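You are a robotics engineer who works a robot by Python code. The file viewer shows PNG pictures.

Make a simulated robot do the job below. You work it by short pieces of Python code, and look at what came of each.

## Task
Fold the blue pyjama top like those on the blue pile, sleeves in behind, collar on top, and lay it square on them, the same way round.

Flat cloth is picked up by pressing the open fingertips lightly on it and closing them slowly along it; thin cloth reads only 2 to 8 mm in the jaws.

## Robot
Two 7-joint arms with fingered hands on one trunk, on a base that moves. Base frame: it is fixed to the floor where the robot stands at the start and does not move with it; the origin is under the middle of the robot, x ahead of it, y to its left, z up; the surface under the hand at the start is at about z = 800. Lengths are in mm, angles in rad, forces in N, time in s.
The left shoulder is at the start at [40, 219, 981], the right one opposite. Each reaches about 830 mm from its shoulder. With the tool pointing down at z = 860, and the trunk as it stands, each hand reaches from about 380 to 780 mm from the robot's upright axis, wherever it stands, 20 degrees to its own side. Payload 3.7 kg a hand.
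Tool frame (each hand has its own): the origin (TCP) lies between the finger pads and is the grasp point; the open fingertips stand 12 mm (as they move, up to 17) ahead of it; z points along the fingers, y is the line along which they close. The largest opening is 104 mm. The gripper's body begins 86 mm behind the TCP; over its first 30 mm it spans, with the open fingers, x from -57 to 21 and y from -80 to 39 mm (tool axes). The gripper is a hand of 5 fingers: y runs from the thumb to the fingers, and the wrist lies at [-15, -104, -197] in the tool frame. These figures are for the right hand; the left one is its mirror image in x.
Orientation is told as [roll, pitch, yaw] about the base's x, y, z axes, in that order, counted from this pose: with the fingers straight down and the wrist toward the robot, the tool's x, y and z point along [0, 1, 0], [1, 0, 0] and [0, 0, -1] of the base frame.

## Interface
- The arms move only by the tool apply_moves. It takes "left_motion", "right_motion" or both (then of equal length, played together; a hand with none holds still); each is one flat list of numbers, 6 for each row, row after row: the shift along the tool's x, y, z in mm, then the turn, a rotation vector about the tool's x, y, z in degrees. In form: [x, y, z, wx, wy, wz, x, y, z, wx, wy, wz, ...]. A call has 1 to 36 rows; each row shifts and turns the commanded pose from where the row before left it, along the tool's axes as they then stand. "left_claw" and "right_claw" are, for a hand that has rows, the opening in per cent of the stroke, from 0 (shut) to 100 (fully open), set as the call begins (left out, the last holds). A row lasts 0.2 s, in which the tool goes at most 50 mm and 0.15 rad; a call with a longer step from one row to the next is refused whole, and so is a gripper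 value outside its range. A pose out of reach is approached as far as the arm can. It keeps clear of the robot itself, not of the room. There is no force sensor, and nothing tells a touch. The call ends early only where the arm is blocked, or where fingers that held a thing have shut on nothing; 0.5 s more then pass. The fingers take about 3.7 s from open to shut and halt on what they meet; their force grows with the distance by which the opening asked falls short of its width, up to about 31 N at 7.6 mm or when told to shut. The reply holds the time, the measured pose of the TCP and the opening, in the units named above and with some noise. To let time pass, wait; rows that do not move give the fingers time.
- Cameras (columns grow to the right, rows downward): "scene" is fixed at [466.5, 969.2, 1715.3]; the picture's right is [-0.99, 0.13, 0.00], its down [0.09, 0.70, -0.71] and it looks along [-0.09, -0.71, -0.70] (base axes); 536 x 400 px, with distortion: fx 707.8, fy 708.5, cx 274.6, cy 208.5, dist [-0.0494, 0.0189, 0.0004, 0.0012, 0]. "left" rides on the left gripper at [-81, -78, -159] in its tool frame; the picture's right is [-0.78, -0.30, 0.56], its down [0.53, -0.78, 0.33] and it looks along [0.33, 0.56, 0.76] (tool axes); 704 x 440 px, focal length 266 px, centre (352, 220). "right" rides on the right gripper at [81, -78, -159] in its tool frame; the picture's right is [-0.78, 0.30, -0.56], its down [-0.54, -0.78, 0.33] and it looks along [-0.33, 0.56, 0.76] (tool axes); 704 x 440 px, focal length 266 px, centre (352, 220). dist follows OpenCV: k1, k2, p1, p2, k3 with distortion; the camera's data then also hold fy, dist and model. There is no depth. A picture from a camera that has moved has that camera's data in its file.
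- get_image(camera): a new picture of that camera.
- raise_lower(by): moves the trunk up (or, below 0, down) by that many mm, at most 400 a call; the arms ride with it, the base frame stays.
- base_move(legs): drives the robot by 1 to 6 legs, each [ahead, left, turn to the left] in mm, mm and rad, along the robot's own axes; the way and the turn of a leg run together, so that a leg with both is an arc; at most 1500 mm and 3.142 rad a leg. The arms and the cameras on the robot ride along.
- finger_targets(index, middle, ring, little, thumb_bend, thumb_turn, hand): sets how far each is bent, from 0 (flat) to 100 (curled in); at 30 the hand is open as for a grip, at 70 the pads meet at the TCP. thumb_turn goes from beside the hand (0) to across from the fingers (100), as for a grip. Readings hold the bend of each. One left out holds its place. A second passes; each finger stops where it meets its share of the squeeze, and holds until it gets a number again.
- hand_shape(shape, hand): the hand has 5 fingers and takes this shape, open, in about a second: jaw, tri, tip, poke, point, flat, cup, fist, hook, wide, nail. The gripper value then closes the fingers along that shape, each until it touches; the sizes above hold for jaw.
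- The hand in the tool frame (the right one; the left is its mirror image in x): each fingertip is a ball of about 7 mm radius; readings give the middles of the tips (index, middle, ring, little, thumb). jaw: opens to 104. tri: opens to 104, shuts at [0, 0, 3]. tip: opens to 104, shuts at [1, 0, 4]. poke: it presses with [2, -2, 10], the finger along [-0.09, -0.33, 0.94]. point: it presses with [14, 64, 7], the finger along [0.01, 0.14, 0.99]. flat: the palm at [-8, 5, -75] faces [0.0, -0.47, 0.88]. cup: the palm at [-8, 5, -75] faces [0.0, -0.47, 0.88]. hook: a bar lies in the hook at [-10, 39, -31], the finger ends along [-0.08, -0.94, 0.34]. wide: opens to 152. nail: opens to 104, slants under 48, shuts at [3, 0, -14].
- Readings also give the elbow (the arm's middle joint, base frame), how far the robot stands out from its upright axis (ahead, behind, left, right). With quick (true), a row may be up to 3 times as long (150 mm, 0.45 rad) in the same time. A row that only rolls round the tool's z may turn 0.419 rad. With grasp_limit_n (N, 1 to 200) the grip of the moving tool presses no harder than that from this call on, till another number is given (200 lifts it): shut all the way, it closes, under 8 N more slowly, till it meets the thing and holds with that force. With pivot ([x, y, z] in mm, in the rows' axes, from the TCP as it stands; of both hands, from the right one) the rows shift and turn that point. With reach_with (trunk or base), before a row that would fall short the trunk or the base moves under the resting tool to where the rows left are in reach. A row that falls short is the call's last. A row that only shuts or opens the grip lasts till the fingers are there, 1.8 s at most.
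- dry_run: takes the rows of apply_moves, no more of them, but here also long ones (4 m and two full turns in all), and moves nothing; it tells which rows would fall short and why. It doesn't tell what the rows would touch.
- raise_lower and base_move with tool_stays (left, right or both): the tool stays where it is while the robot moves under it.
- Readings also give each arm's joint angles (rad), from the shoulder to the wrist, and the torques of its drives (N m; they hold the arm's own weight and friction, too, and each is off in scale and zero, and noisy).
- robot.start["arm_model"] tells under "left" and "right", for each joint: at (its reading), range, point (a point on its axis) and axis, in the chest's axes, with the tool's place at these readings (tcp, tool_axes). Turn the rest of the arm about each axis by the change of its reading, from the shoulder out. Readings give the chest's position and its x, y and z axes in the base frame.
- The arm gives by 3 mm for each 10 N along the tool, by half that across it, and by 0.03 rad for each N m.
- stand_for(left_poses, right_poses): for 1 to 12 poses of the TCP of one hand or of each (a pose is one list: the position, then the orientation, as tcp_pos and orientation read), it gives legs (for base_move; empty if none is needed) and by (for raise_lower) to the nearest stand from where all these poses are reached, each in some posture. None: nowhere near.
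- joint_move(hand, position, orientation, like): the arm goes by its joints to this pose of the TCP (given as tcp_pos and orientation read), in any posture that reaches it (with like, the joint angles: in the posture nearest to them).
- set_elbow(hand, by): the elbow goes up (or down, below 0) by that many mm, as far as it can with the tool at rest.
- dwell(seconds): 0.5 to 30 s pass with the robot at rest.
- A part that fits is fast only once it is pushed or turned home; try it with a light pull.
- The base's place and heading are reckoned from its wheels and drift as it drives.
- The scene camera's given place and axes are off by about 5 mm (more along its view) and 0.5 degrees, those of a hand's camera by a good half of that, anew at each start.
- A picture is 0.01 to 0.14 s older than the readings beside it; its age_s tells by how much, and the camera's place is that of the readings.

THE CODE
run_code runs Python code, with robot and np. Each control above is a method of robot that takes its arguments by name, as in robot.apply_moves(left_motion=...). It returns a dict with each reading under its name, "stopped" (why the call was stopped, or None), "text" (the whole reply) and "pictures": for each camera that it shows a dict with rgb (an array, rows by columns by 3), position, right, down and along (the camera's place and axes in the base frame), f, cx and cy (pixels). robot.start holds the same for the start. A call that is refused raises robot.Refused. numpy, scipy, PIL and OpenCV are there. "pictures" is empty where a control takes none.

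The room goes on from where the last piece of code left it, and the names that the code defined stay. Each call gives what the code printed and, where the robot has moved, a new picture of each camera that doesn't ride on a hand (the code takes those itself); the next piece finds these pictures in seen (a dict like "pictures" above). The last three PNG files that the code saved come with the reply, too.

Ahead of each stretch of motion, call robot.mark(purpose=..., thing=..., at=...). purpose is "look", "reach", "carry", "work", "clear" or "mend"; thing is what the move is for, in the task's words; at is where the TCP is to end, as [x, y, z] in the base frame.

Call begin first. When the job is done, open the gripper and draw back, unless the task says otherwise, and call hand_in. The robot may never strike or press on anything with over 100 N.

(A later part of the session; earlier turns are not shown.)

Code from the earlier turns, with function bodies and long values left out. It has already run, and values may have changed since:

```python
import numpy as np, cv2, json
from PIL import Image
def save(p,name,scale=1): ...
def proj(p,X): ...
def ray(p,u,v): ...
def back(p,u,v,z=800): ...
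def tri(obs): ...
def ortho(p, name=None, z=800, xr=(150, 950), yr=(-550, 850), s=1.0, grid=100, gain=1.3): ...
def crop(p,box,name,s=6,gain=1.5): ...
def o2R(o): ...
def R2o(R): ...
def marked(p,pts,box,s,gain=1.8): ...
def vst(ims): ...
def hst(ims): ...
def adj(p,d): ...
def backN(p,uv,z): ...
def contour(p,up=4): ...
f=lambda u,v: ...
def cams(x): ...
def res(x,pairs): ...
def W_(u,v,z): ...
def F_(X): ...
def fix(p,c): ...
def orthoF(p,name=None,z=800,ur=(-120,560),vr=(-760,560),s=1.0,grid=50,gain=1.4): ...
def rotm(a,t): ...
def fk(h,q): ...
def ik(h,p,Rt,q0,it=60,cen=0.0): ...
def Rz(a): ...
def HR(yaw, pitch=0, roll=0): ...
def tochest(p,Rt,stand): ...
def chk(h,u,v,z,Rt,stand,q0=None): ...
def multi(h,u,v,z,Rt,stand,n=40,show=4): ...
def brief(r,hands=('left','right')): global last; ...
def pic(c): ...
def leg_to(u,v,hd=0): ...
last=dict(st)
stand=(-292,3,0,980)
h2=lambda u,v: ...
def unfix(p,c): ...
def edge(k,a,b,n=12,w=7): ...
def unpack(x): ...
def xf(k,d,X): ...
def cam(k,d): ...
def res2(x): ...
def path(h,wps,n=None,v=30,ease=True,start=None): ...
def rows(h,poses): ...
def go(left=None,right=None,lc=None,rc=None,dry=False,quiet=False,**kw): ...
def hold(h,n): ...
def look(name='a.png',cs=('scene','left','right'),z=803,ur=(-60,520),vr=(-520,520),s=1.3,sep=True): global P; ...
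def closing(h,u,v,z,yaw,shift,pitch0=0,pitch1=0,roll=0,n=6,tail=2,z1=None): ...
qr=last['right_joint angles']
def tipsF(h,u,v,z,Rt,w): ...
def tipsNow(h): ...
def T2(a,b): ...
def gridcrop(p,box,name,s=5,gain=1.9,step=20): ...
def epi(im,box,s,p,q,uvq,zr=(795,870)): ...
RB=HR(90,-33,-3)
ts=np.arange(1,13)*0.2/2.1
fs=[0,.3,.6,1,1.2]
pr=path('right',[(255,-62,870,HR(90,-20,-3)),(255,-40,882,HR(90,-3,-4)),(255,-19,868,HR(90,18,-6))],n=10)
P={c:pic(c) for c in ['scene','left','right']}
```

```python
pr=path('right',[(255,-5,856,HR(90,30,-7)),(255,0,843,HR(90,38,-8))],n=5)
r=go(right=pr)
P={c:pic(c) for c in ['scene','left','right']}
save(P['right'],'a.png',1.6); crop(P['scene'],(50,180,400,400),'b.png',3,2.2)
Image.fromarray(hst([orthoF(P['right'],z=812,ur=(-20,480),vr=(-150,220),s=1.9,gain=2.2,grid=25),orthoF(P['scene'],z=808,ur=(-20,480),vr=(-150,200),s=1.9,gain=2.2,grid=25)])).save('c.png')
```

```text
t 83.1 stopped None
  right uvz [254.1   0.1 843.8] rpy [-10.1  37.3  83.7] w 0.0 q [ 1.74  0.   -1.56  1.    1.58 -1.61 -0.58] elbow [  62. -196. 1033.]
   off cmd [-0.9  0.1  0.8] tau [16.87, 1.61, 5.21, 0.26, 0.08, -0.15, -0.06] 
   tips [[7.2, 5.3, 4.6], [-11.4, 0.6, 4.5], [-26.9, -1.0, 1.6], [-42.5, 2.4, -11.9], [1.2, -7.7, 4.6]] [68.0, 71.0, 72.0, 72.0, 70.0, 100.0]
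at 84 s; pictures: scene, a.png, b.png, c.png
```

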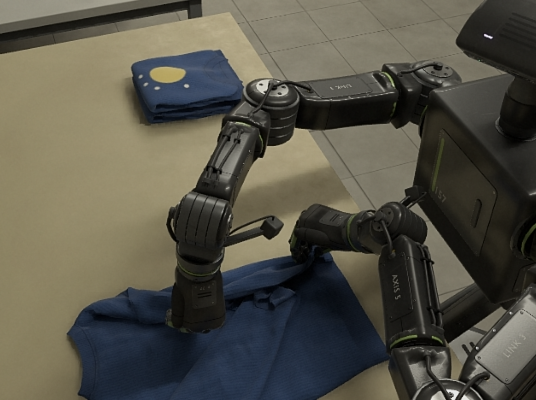

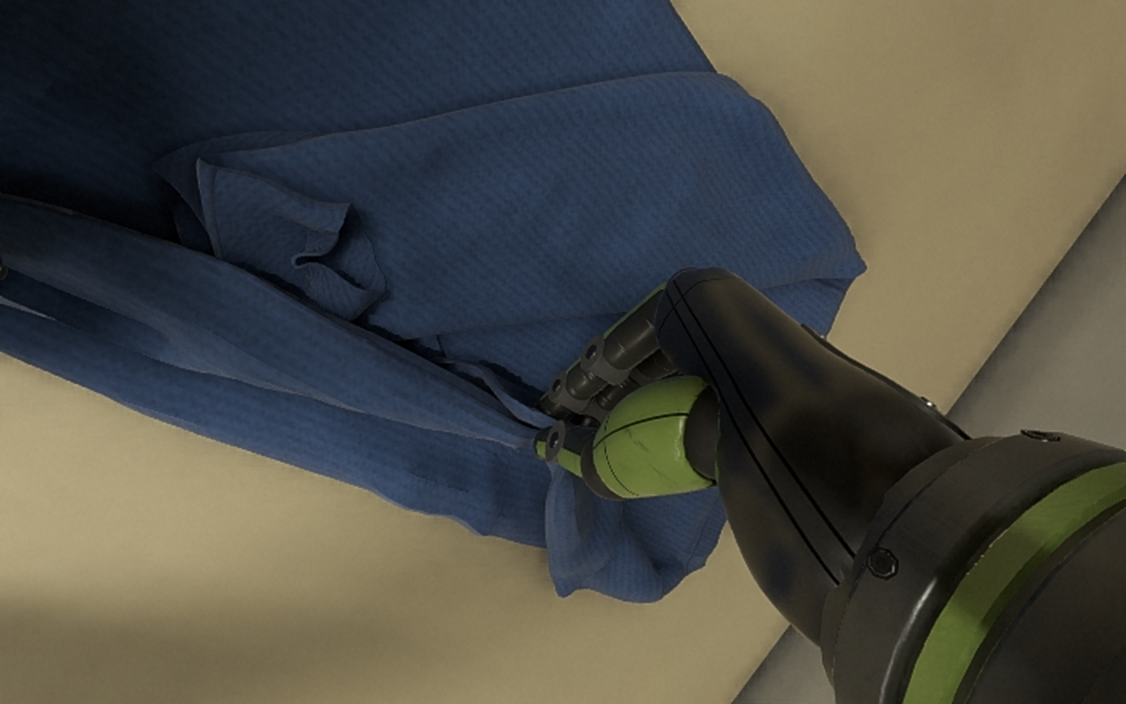

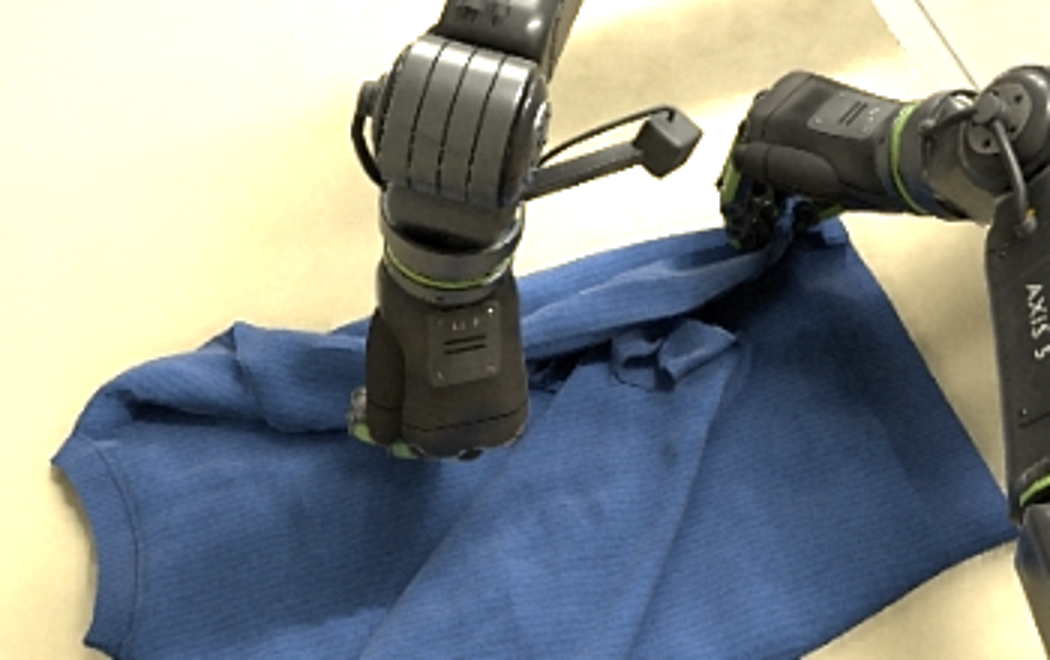

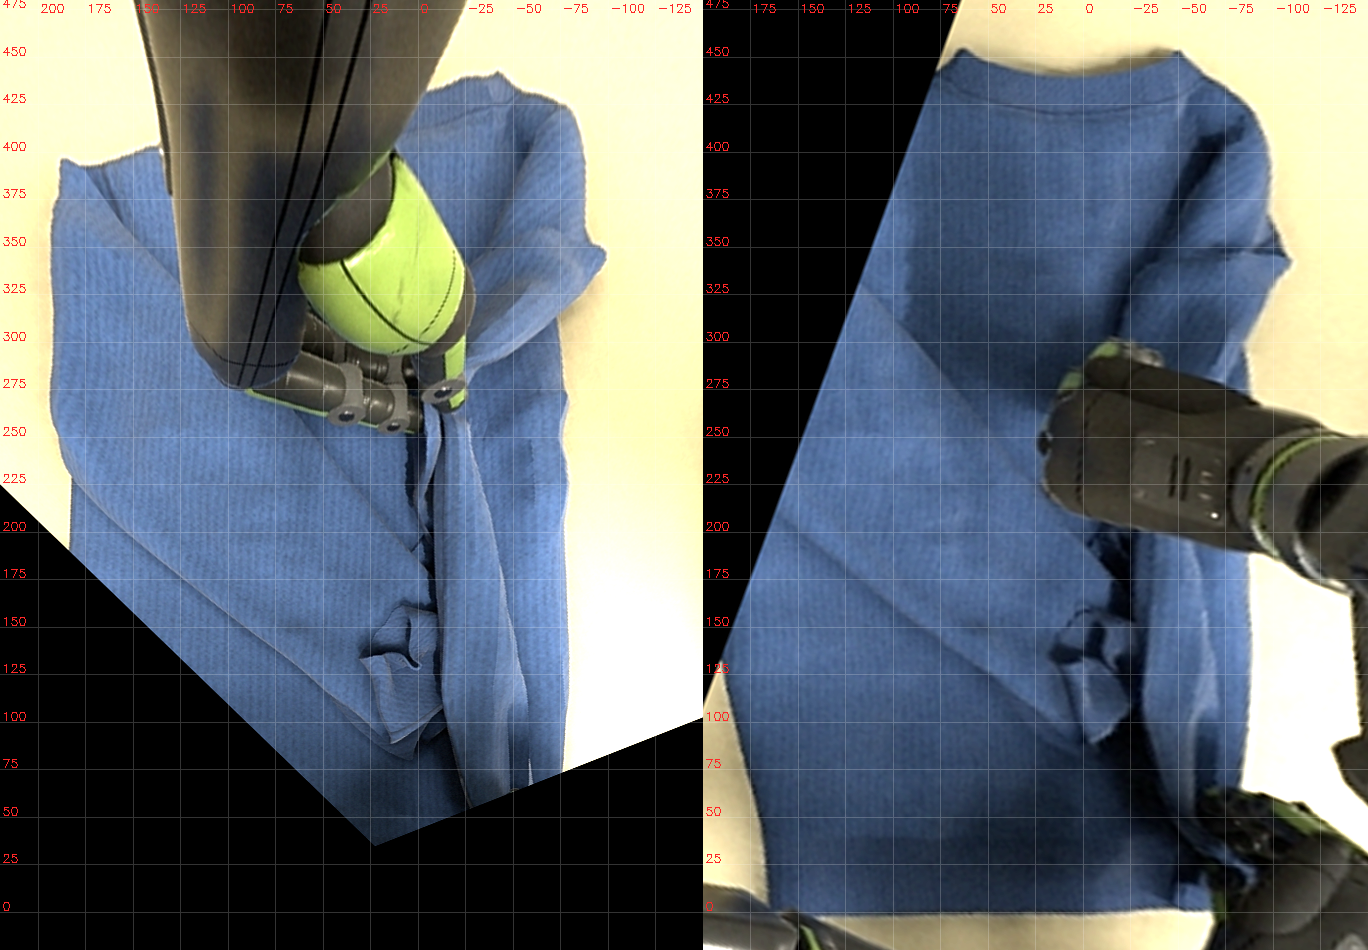

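```python
robot.mark(purpose='clear',thing='right side of the blue pyjama top',at=W_(335,-140,860).tolist())
RC=HR(90,-30,-14)
for w in [(340,-140,860,RC),(340,-60,833,RC),(355,-40,880,HR(90,0,-18)),(365,-10,845,HR(85,25,-24))]: print(chk('right',*w,stand,qr))
pr=hold('right',3)+path('right',[(255,14,852,HR(90,38,-8)),(262,12,895,HR(90,25,-9)),(305,-70,905,HR(90,-5,-12)),(338,-135,862,RC)],n=18)
pl=hold('left',3)+path('left',[(28,-58,835,HR(-58,-16)),(35,-35,885,HR(-62,-10)),(110,110,925,HR(-80,-5,5))],n=18)
go(left=pl,right=pr,dry=True)
r=go(left=pl,right=pr,lc=45,rc=50)
P={c:pic(c) for c in ['scene','left','right']}
crop(P['right'],(0,0,560,440),'a.png',2,1.8); crop(P['scene'],(50,180,400,400),'b.png',3,2.2); save(P['left'],'c.png',1.6)
```

```text
r (340,-140,860) err 0 q [ 1.3   0.39 -0.63  0.68  1.89 -1.54 -1.53] margin 0.47 j5 elbow [ 331. -332.  916.] wrist [ 618. -332.  979.]
r (340,-60,833) err 0 q [ 1.23  0.29 -0.65  0.78  1.84 -1.39 -1.47] margin 0.62 j5 elbow [ 335. -300.  891.] wrist [ 618. -252.  952.]
r (355,-40,880) err 0 q [ 1.56  0.24 -1.11  0.85  1.65 -1.31 -1.11] margin 0.64 j1 elbow [ 353. -278.  984.] wrist [ 600. -147. 1072.]
r (365,-10,845) err 0 q [ 1.64  0.   -1.4   0.76  1.33 -1.31 -0.76] margin 0.40 j1 elbow [ 356. -202. 1007.] wrist [ 579.  -18. 1055.]
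21 {'left': (np.float64(18.7), np.float64(0.04)), 'right': (np.float64(22.5), np.float64(0.103))} every row is in reach
left fingertips at the last pose, as now bent (base frame): [[321.0, 349.0, 920.0], [337.0, 359.0, 922.0], [350.0, 367.0, 928.0], [364.0, 372.0, 941.0], [322.0, 364.0, 922.0]]
right fingertips at the last pose, as now bent (base frame): [[591.0, 172.0, 859.0], [610.0, 172.0, 861.0], [625.0, 173.0, 868.0], [638.0, 171.0, 884.0], [601.0, 162.0, 855.0]]
t 89.5 stopped None
  left uvz [110.5 109.7 925.3] rpy [  4.9  -5.1 -80.2] w 47.3 q [ 1.6   0.92 -1.14  2.01  1.91 -1.24 -0.28] elbow [-45. 464. 996.]
  right uvz [ 338.  -135.   861.8] rpy [-16.1 -29.1  98. ] w 51.5 q [ 1.35  0.48 -0.92  0.75  2.16 -1.43 -1.55] elbow [  34. -349.  931.]
   off cmd [ 0.5 -0.3  0.3] tau [11.86, -0.74, 4.24, -0.92, 0.11, 1.0, -0.05] 
   tips [[-5.6, 30.0, 4.1], [11.1, 31.2, 2.4], [27.7, 31.2, 0.6], [43.0, 33.2, -12.2], [0.3, -31.7, 3.2]] [52.0, 52.0, 52.0, 52.0, 52.0, 100.0]
   off cmd [-0.  -0.  -0.2] tau [18.38, 1.95, 4.31, 4.04, 1.27, -0.02, -0.03] 
   tips [[7.0, 33.4, 3.8], [-10.3, 33.1, 4.9], [-26.9, 33.2, 1.3], [-42.1, 35.5, -11.8], [-0.4, -34.0, 3.0]] [50.0, 50.0, 50.0, 50.0, 51.0, 100.0]
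at 89 s; pictures: scene, a.png, b.png, c.png
```

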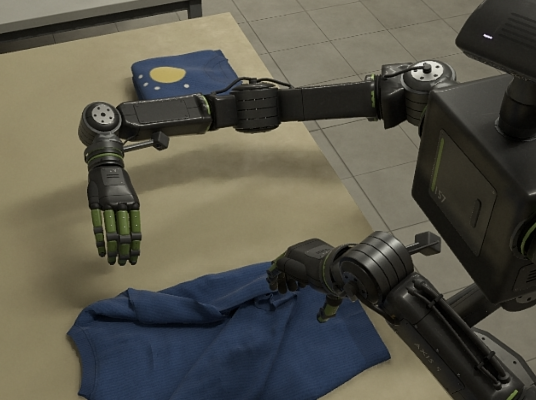

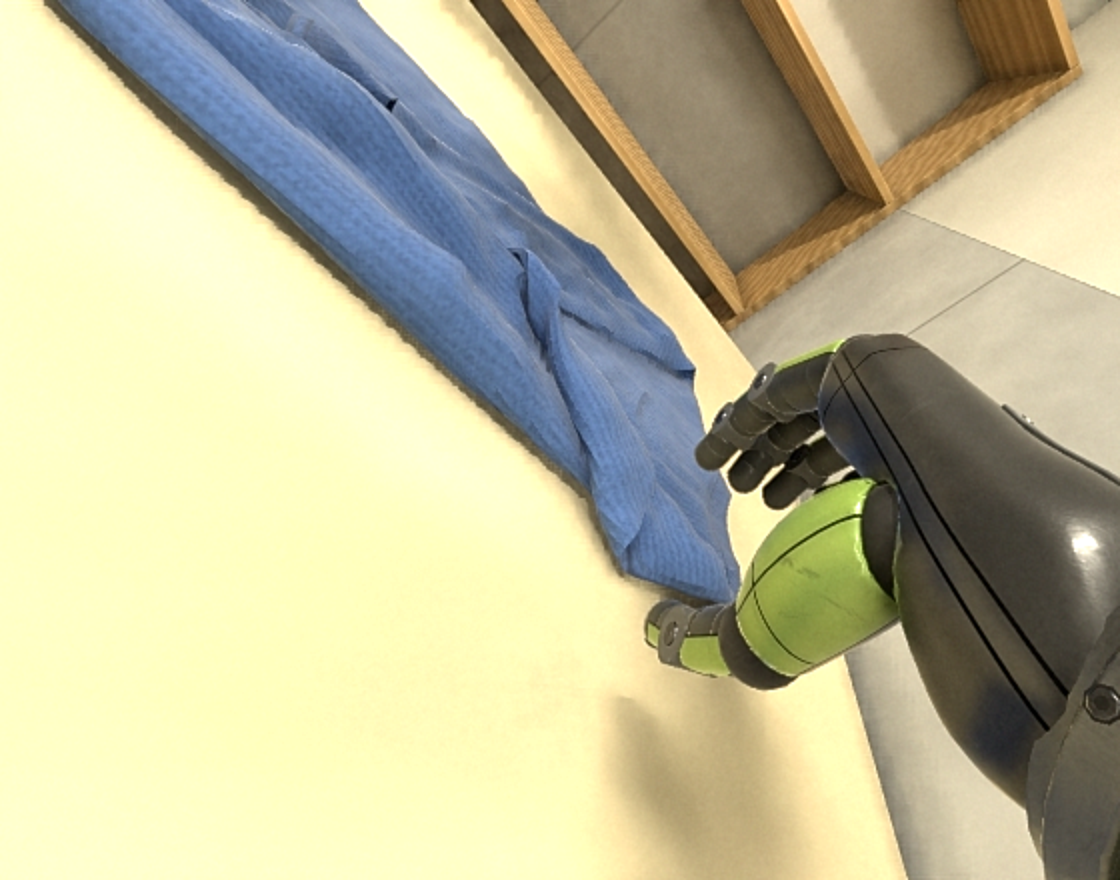

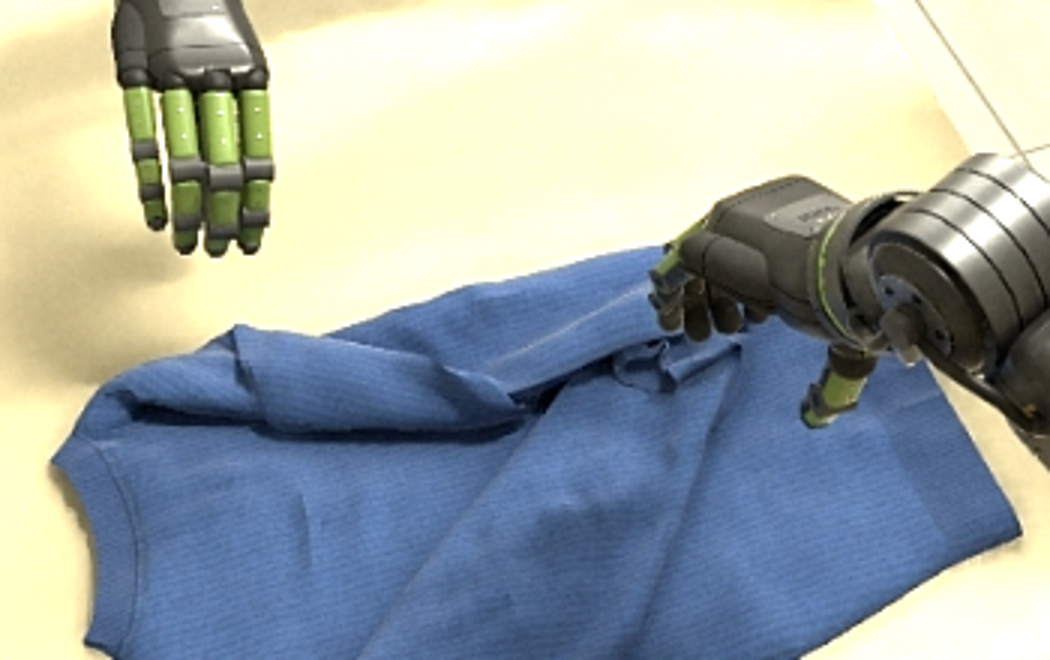

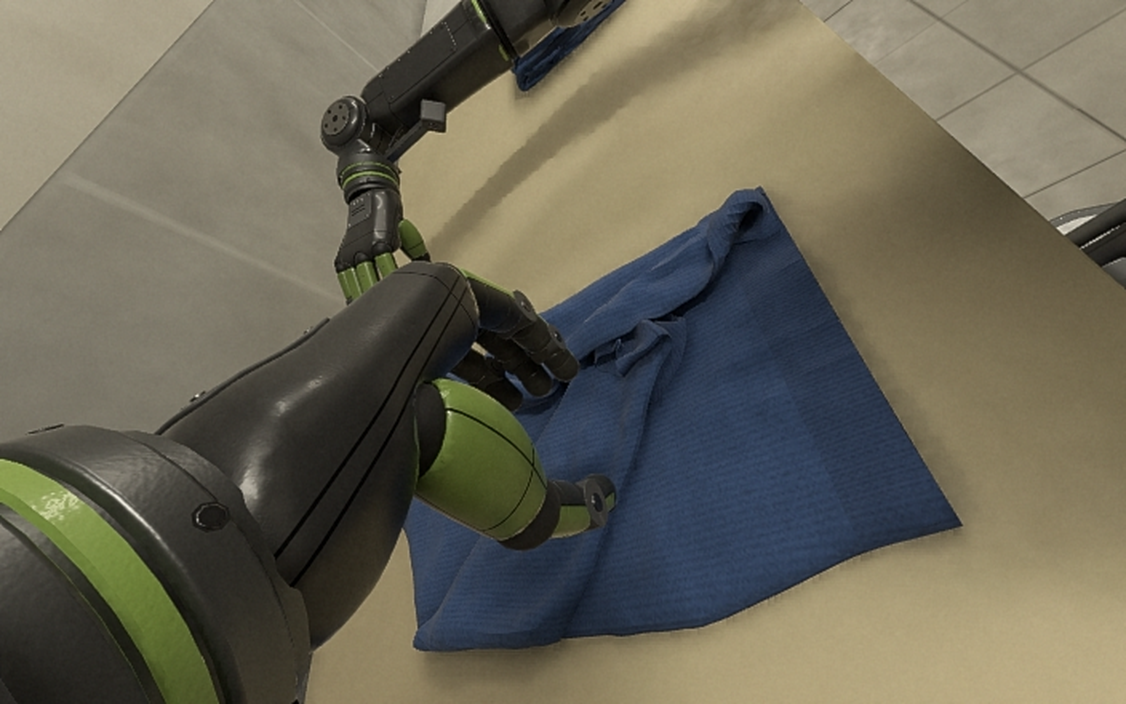

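```python
box=(230,110,400,320); im=gridcrop(P['right'],box,None,5)
for uv in [(128.5,288),(118,298),(150,292),(95,304)]: epi(im,box,5,P['right'],P['scene'],uv)
Image.fromarray(im).save('a.png')
gridcrop(P['left'],(340,100,520,260),'b.png',6,2.6)
for z in (805,810,815,820): print(z,F_(back(P['scene'],128.5,288,z)).round(),F_(back(P['right'],312,286,z)).round(),F_(back(P['right'],314,274,z)).round())
Image.fromarray(hst([orthoF(P['left'],z=802,ur=(-20,480),vr=(-150,220),s=1.9,gain=2.2,grid=25),orthoF(P['scene'],z=806,ur=(-20,480),vr=(-150,200),s=1.9,gain=2.2,grid=25)])).save('c.png')
```

```text
805 [ 343. -109.  805.] [ 354. -102.  805.] [354. -86. 805.]
810 [ 343. -105.  810.] [ 349. -109.  810.] [349. -93. 810.]
815 [ 343. -101.  815.] [ 345. -116.  815.] [ 345. -100.  815.]
820 [343. -96. 820.] [ 340. -122.  820.] [ 340. -108.  820.]
at 89 s; pictures: a.png, b.png, c.png
```

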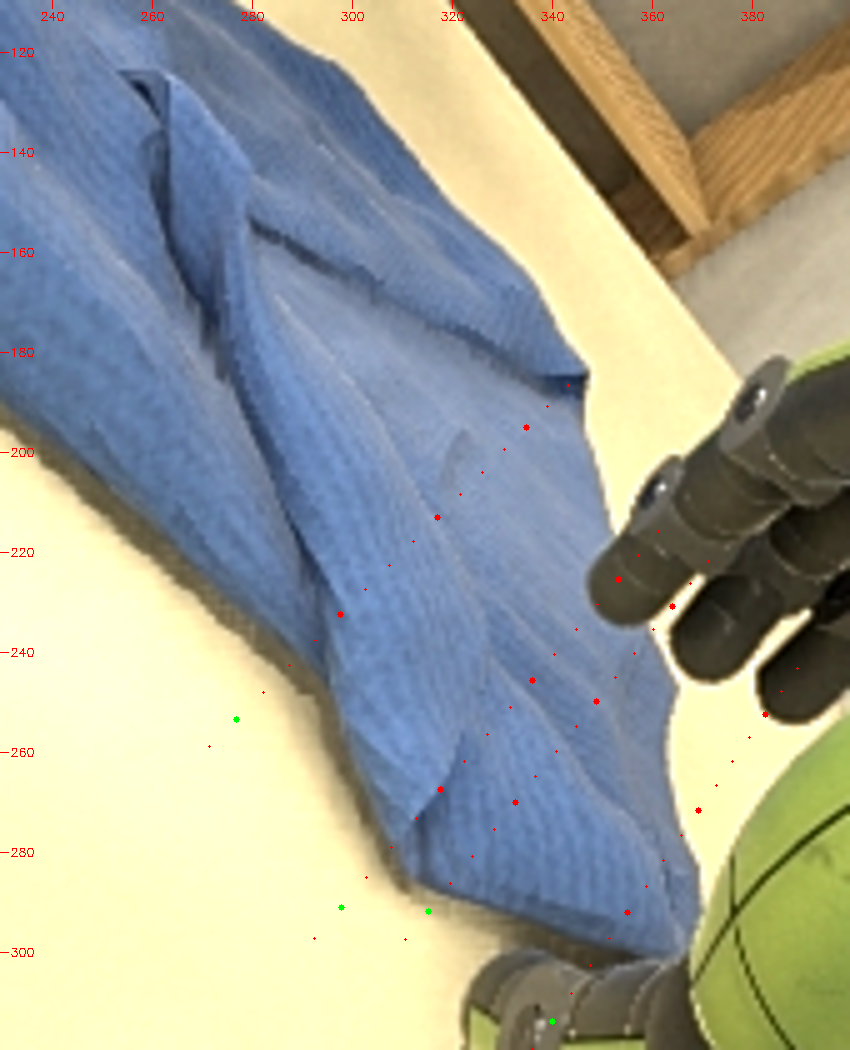

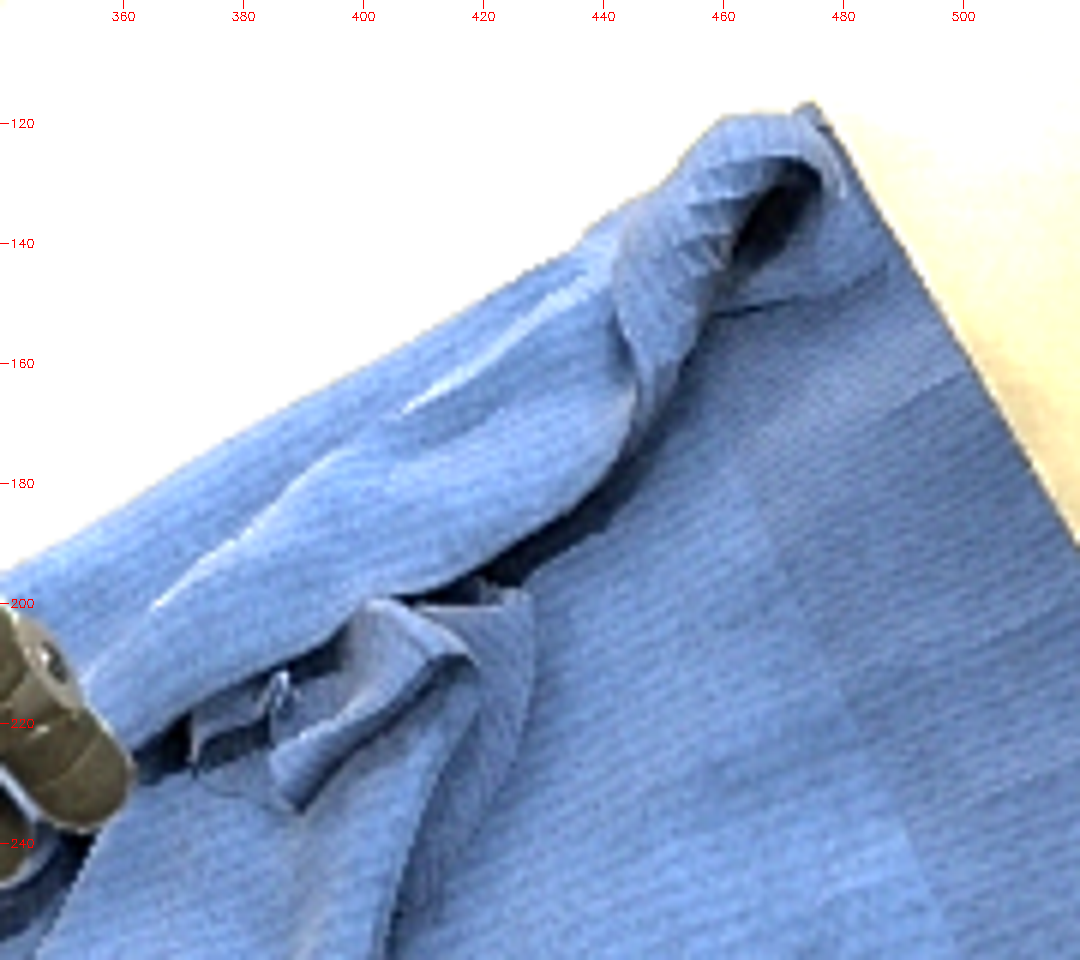

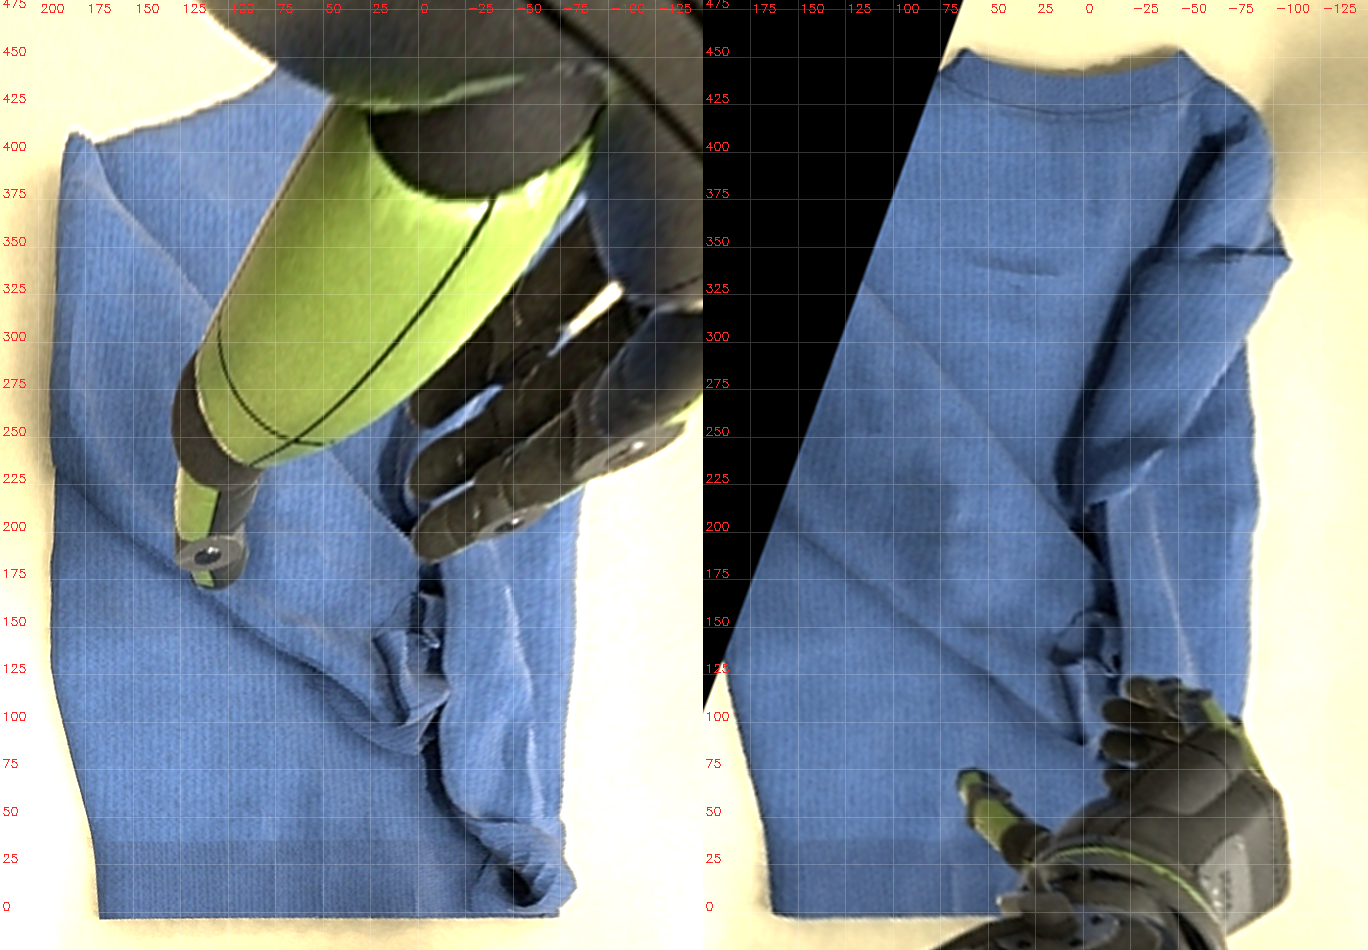

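```python
def byThumb(u,v,z,Rt,hg): return (W_(u,v,z)-Rt@np.array([0,-hg,3.3]),Rt)
def byFingers(u,v,z,Rt,hg): return (W_(u,v,z)-Rt@np.array([0,hg,4.2]),Rt)
def wp(pose): return (*F_(pose[0]),pose[1])
RC=HR(84,-30,-12)
a=byThumb(337,-122,812,RC,34); b=byThumb(339,-101,810,RC,34)
print(tipsF('right',*wp(b),52)); print(chk('right',*np.round(wp(b)[:3]),RC,stand,last['right_joint angles']))
robot.mark(purpose='mend',thing='right shoulder corner of the blue pyjama top, to turn it inward',at=b[0].tolist())
r=go(right=path('right',[wp(a),wp(b)],n=7))
print(tipsNow('right'))
P={c:pic(c) for c in ['scene','right']}
gridcrop(P['right'],(220,160,420,370),'a.png',5)
```

```text
[[ 332.5  -41.5  833.8]
 [ 349.   -43.3  837.3]
 [ 363.7  -45.9  844.5]
 [ 376.4  -51.7  859.1]
 [ 339.  -100.6  803.2]]
r (338.0,-73.0,829.0) err 0 q [ 1.16  0.36 -0.65  0.93  1.82 -1.3  -1.33] margin 0.71 j5 elbow [ 322. -322.  875.] wrist [ 600. -263.  948.]
t 91.3 stopped None
  right uvz [337.2 -72.6 829.8] rpy [-13.5 -29.3  91.1] w 51.5 q [ 1.26  0.47 -0.97  0.96  2.12 -1.17 -1.38] elbow [  30. -345.  904.]
   off cmd [-0.6  0.3  0.4] tau [18.04, 1.24, 5.11, 3.38, 1.14, 0.2, -0.08] 
   tips [[7.0, 33.4, 3.8], [-10.3, 33.1, 4.9], [-26.9, 33.2, 1.3], [-42.1, 35.5, -11.8], [-0.4, -34.0, 3.0]] [50.0, 50.0, 50.0, 50.0, 51.0, 100.0]
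[[ 330.6  -41.   834.5]
 [ 347.7  -42.4  837. ]
 [ 363.1  -45.6  843.4]
 [ 374.9  -51.3  858.8]
 [ 338.8 -100.8  803.7]]
at 91 s; pictures: scene, a.png
```

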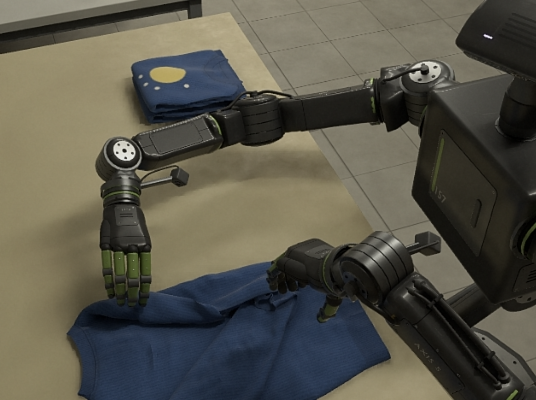

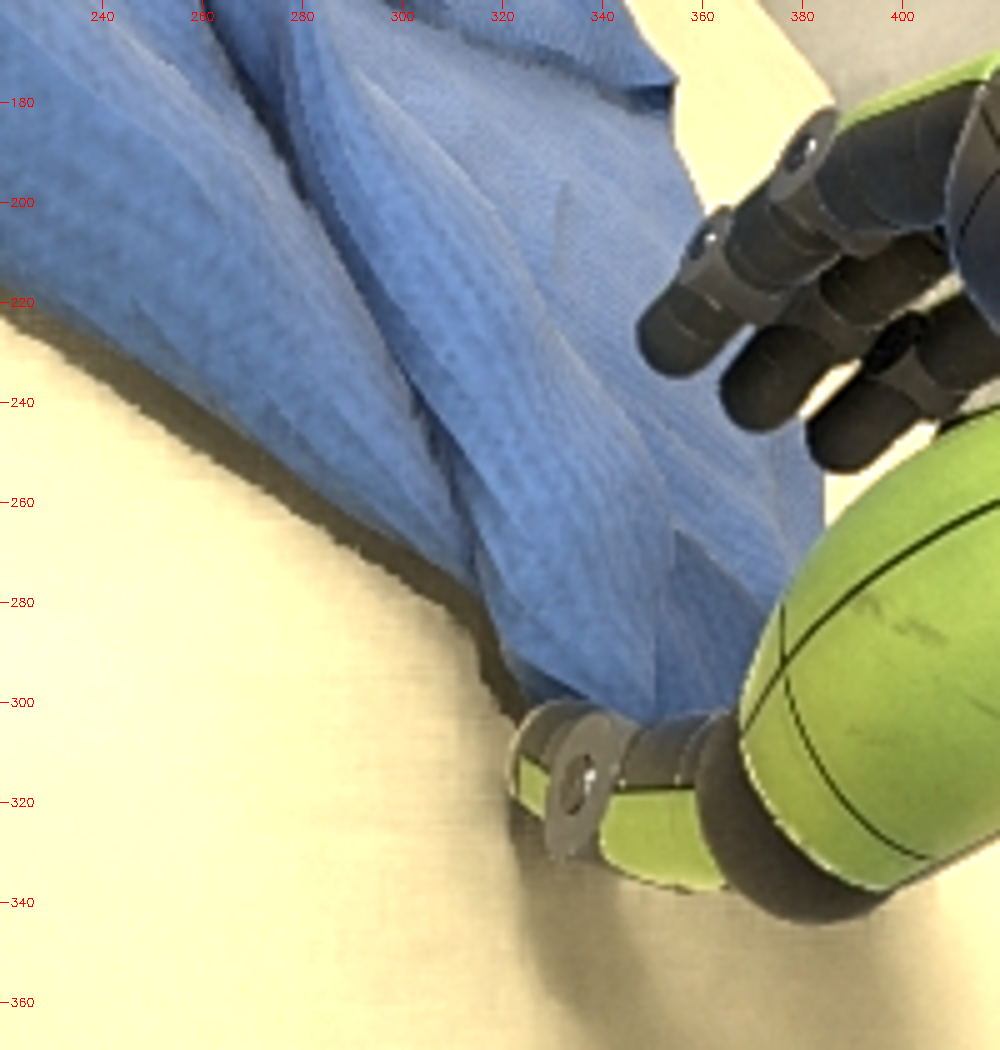

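```python
def scoop(Rt,hg0,pts,tail=2):
    T=(hg0-7)/14.; n=int(np.ceil(T/.2)); fs=np.linspace(0,1,len(pts)); pts=np.array(pts,float); out=[]
    for i in range(1,n+tail+1):
        f_=min(1,i*.2/T); out.append(byThumb(*[np.interp(f_,fs,pts[:,k]) for k in range(3)],Rt,hg0+(8.5-hg0)*f_))
    return out
r=go(right=scoop(RC,34,[(339,-101,810),(340,-94,812),(341,-91,817),(342,-90,823)]),rc=0)
P={c:pic(c) for c in ['scene','right']}
gridcrop(P['right'],(220,160,420,370),'a.png',5)
```

```text
t 96.1 stopped None
  right uvz [340.5 -84.1 830.2] rpy [-13.5 -29.3  91. ] w 0.0 q [ 1.27  0.47 -0.96  0.92  2.12 -1.2  -1.4 ] elbow [  30. -345.  906.]
   off cmd [-0.6  0.1  0.2] tau [18.05, 1.61, 5.07, 3.8, 1.18, 0.19, -0.07] 
   tips [[5.3, -2.0, 3.1], [-14.9, 7.3, 6.2], [-26.6, -0.3, 0.2], [-43.0, 2.2, -11.4], [-3.2, 4.8, -1.1]] [72.0, 68.0, 72.0, 72.0, 70.0, 100.0]
at 96 s; pictures: scene, a.png
```

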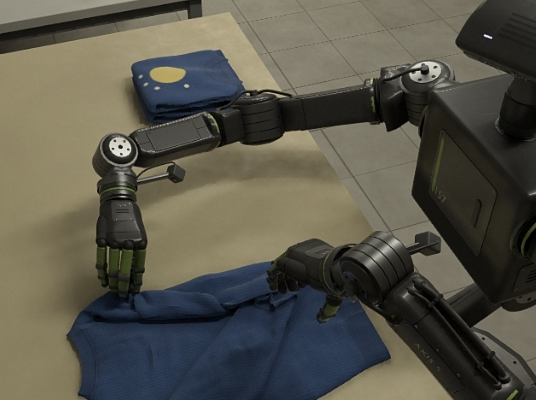

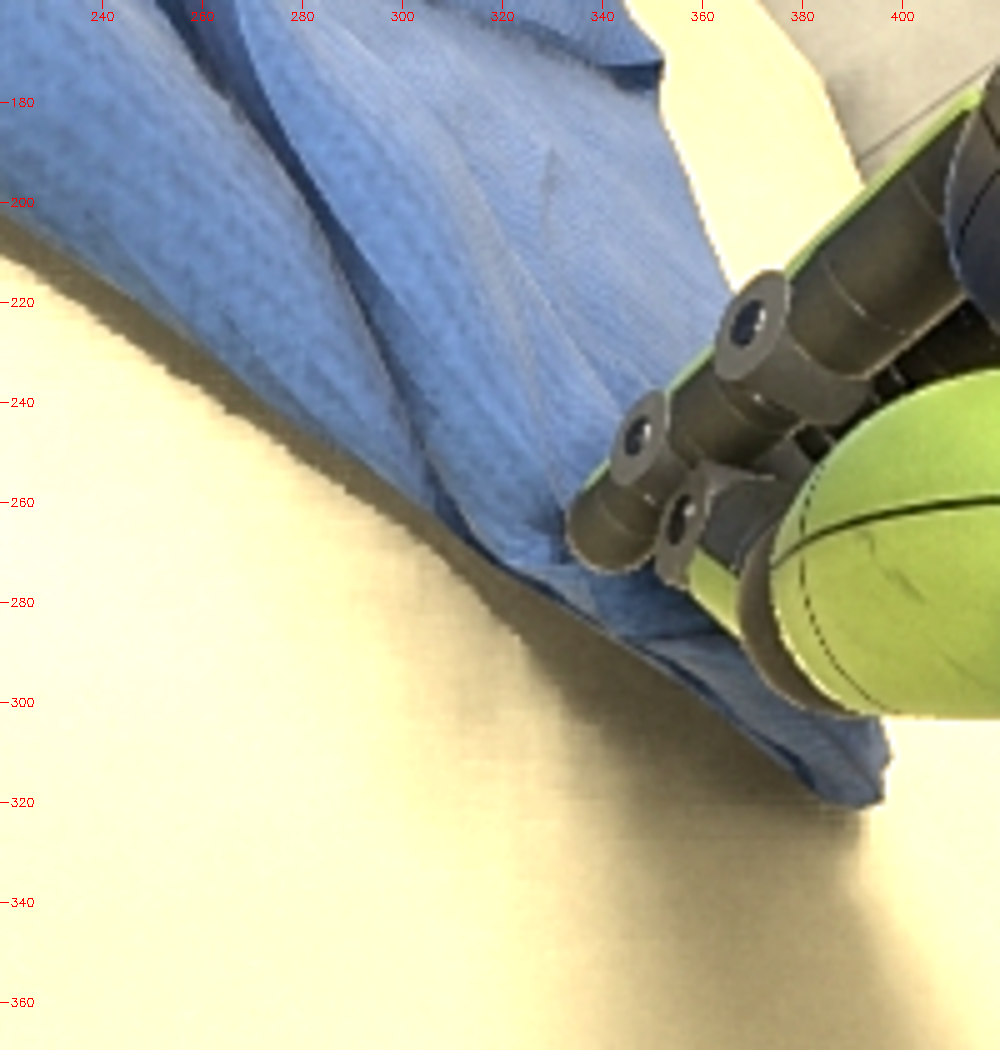

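```python
gridcrop(P['scene'],(60,250,200,350),'a.png',9,2.4); gridcrop(P['right'],(310,220,410,320),'b.png',9,2.4)
print(tipsNow('right'))
```

```text
[[336.1 -83.8 818.5]
 [356.3 -76.2 824.5]
 [366.5 -86.8 828.3]
 [379.8 -91.8 842.7]
 [343.3 -80.7 827.1]]
at 96 s; pictures: a.png, b.png
```

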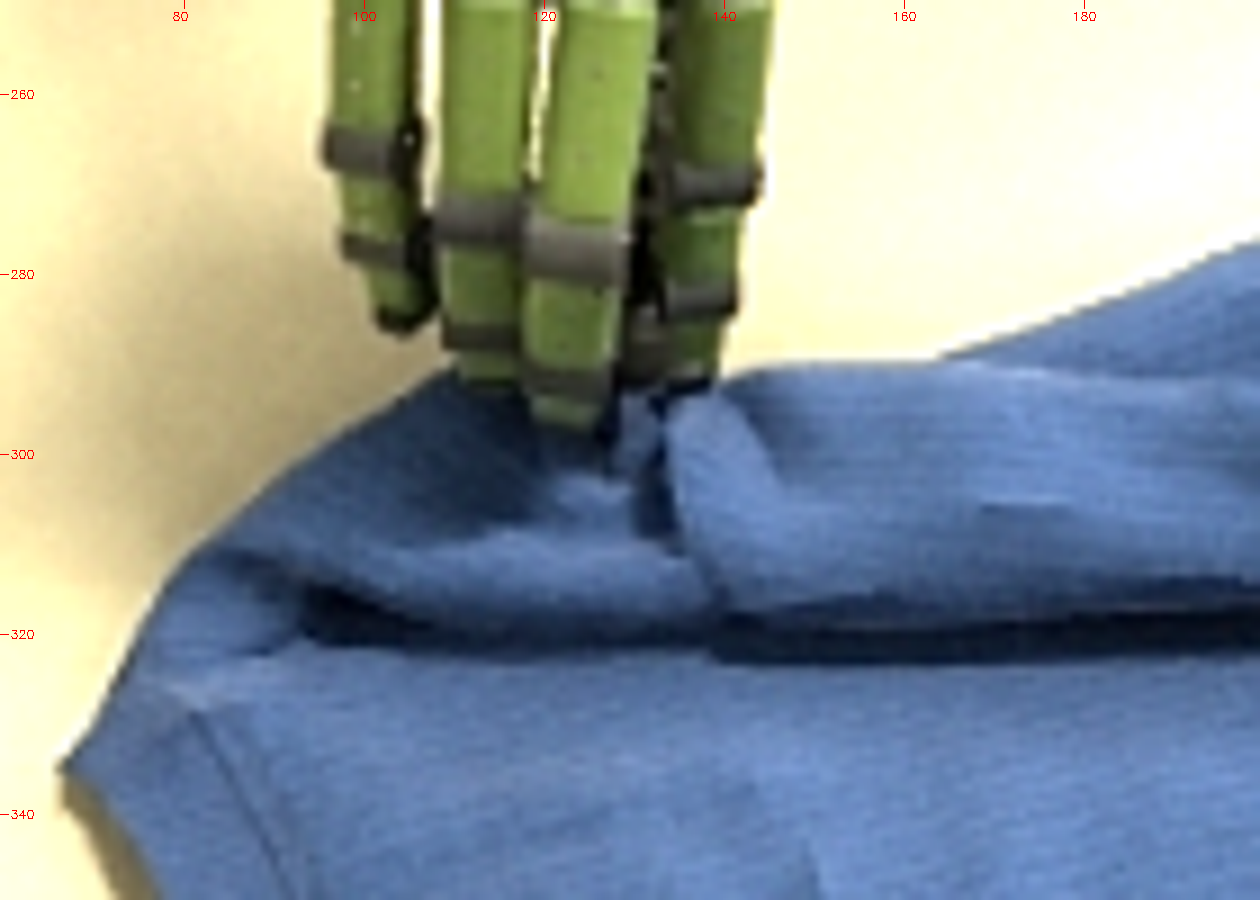

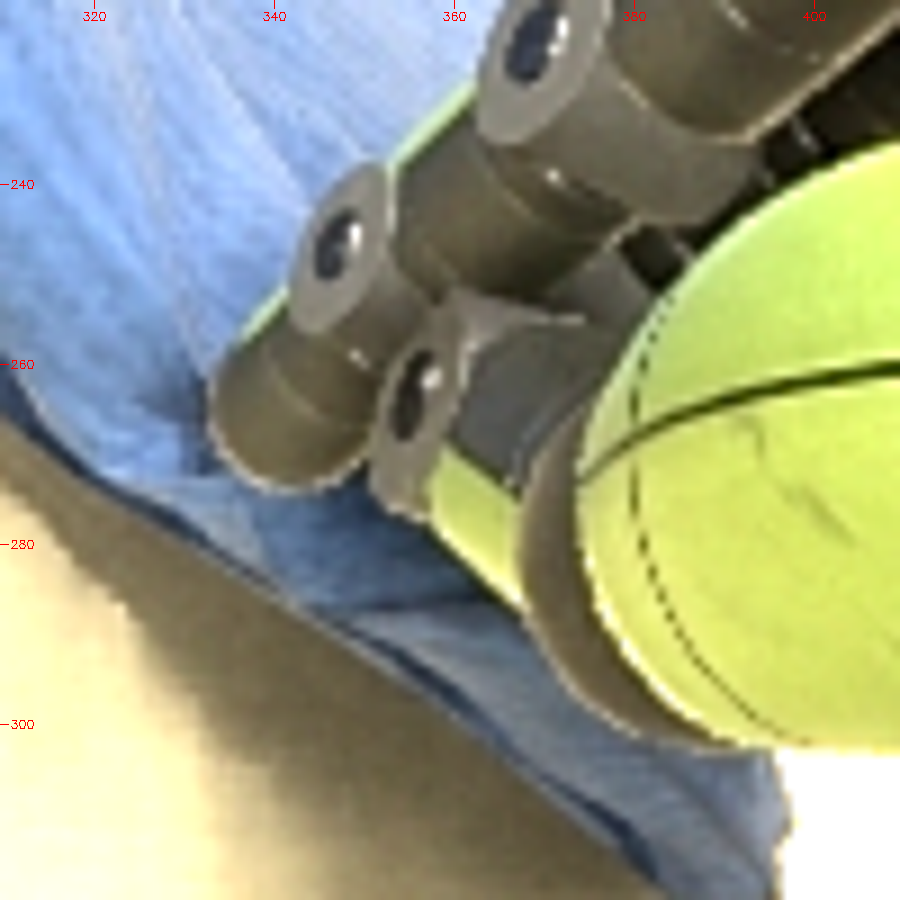

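```python
r=go(right=path('right',[(350,-70,857,HR(85,-17,-14))],n=4))
P={c:pic(c) for c in ['scene','right']}
gridcrop(P['scene'],(60,230,230,350),'a.png',7,2.4); gridcrop(P['right'],(220,160,420,370),'b.png',5)
```

```text
t 97.3 stopped None
  right uvz [349.7 -69.9 857.2] rpy [-14.5 -16.4  89.1] w 0.0 q [ 1.43  0.42 -1.08  0.94  1.94 -1.2  -1.22] elbow [  44. -329.  948.]
   off cmd [-0.3  0.1  0.2] tau [18.32, 0.56, 5.42, 2.74, 1.04, 0.29, -0.11] 
   tips [[5.3, -2.0, 3.1], [-14.9, 7.3, 6.2], [-26.6, -0.3, 0.2], [-43.0, 2.2, -11.4], [-3.2, 4.8, -1.1]] [72.0, 68.0, 72.0, 72.0, 70.0, 100.0]
at 97 s; pictures: scene, a.png, b.png
```

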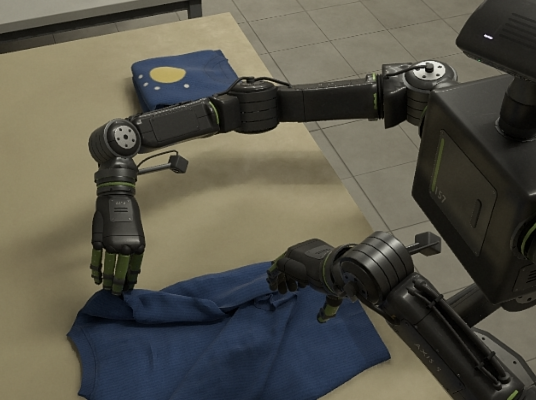

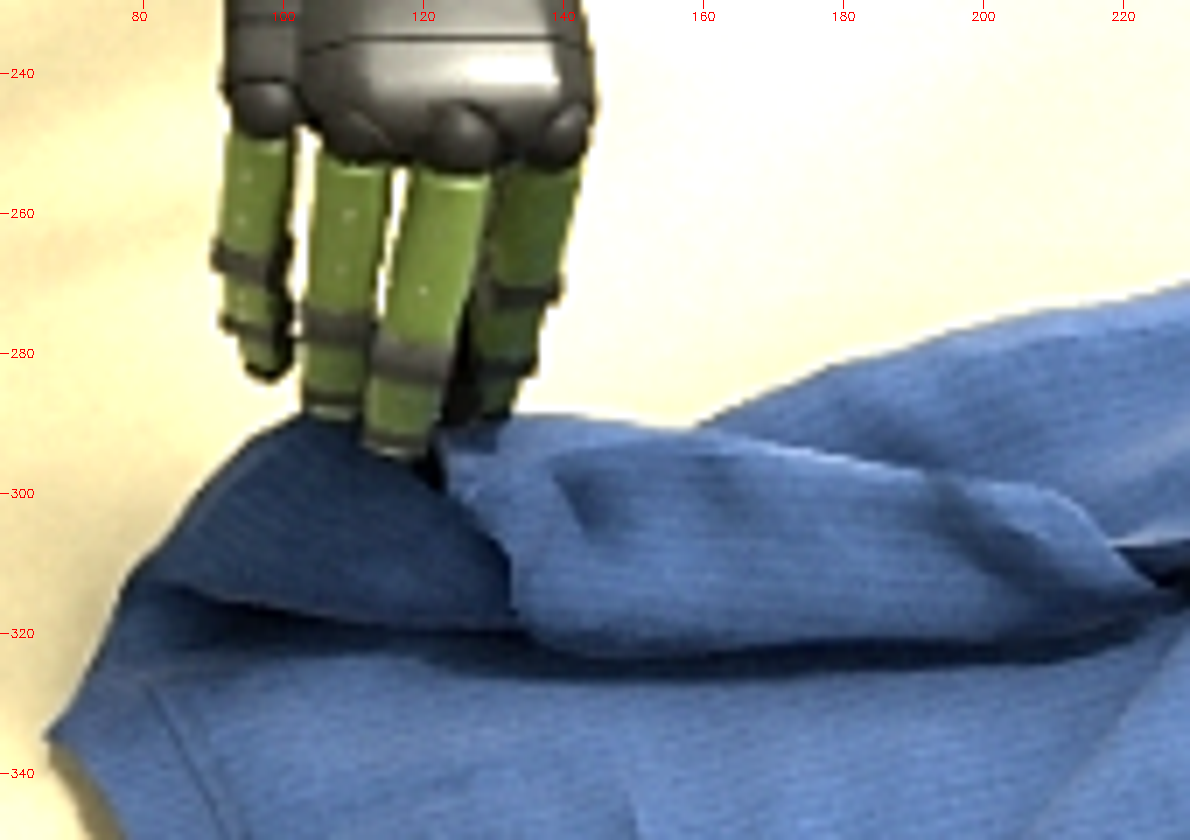

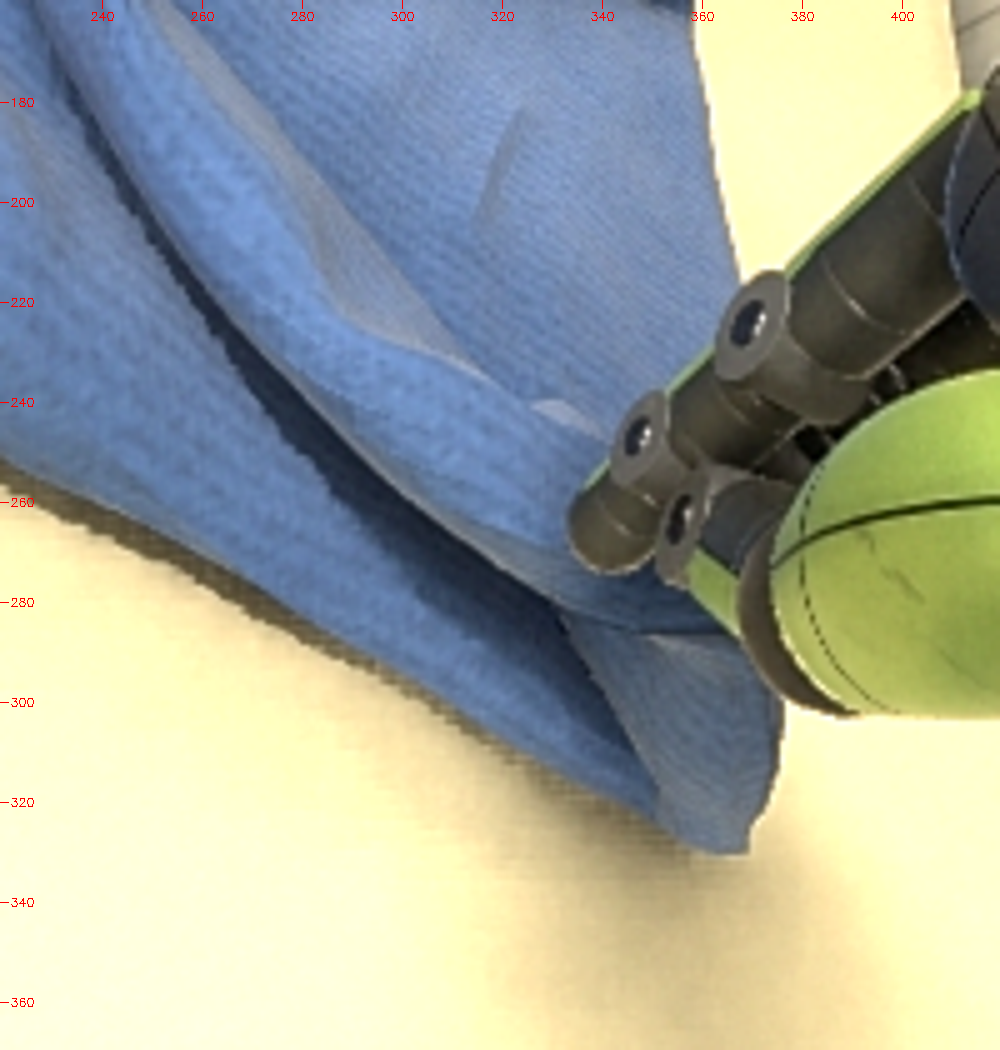

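```python
ws=[(362,-50,879,HR(88,0,-18)),(373,-25,872,HR(90,18,-23)),(379,-10,848,HR(90,30,-27))]
for w in ws: print(chk('right',*w,stand,last['right_joint angles']))
pr=path('right',ws,n=11); go(right=pr,dry=True)
r=go(right=pr)
P={c:pic(c) for c in ['scene','right']}
gridcrop(P['scene'],(50,230,260,380),'a.png',6,2.4); save(P['right'],'b.png',1.8)
```

```text
r (362,-50,879) err 0 q [ 1.56  0.24 -1.12  0.83  1.65 -1.3  -1.1 ] margin 0.64 j1 elbow [ 352. -280.  985.] wrist [ 604. -156. 1071.]
r (373,-25,872) err 0 q [ 1.66  0.08 -1.32  0.74  1.47 -1.3  -0.98] margin 0.48 j1 elbow [ 356. -226. 1013.] wrist [ 593.  -66. 1080.]
r (379,-10,848) err 0 q [ 1.65 -0.06 -1.42  0.67  1.28 -1.29 -0.86] margin 0.34 j1 elbow [ 354. -183. 1009.] wrist [ 583.   -5. 1054.]
11 {'right': (np.float64(10.3), np.float64(0.113))} every row is in reach
right fingertips at the last pose, as now bent (base frame): [[609.0, 293.0, 844.0], [629.0, 304.0, 848.0], [636.0, 302.0, 861.0], [644.0, 312.0, 876.0], [615.0, 303.0, 848.0]]
t 99.9 stopped None
  right uvz [379.   -9.5 849.1] rpy [-30.6  26.5  75.5] w 0.0 q [ 1.7  -0.02 -1.55  0.73  1.41 -1.25 -0.82] elbow [  64. -189. 1023.]
   off cmd [-0.   0.5  1.1] tau [18.38, 1.76, 3.98, 0.53, -0.07, 0.3, -0.04] 
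   tips [[6.8, -0.4, 3.1], [-14.8, 7.4, 4.6], [-26.6, -0.3, 0.2], [-41.5, 2.0, -11.9], [-2.8, 5.2, -1.0]] [72.0, 68.0, 72.0, 72.0, 70.0, 100.0]
at 100 s; pictures: scene, a.png, b.png
```

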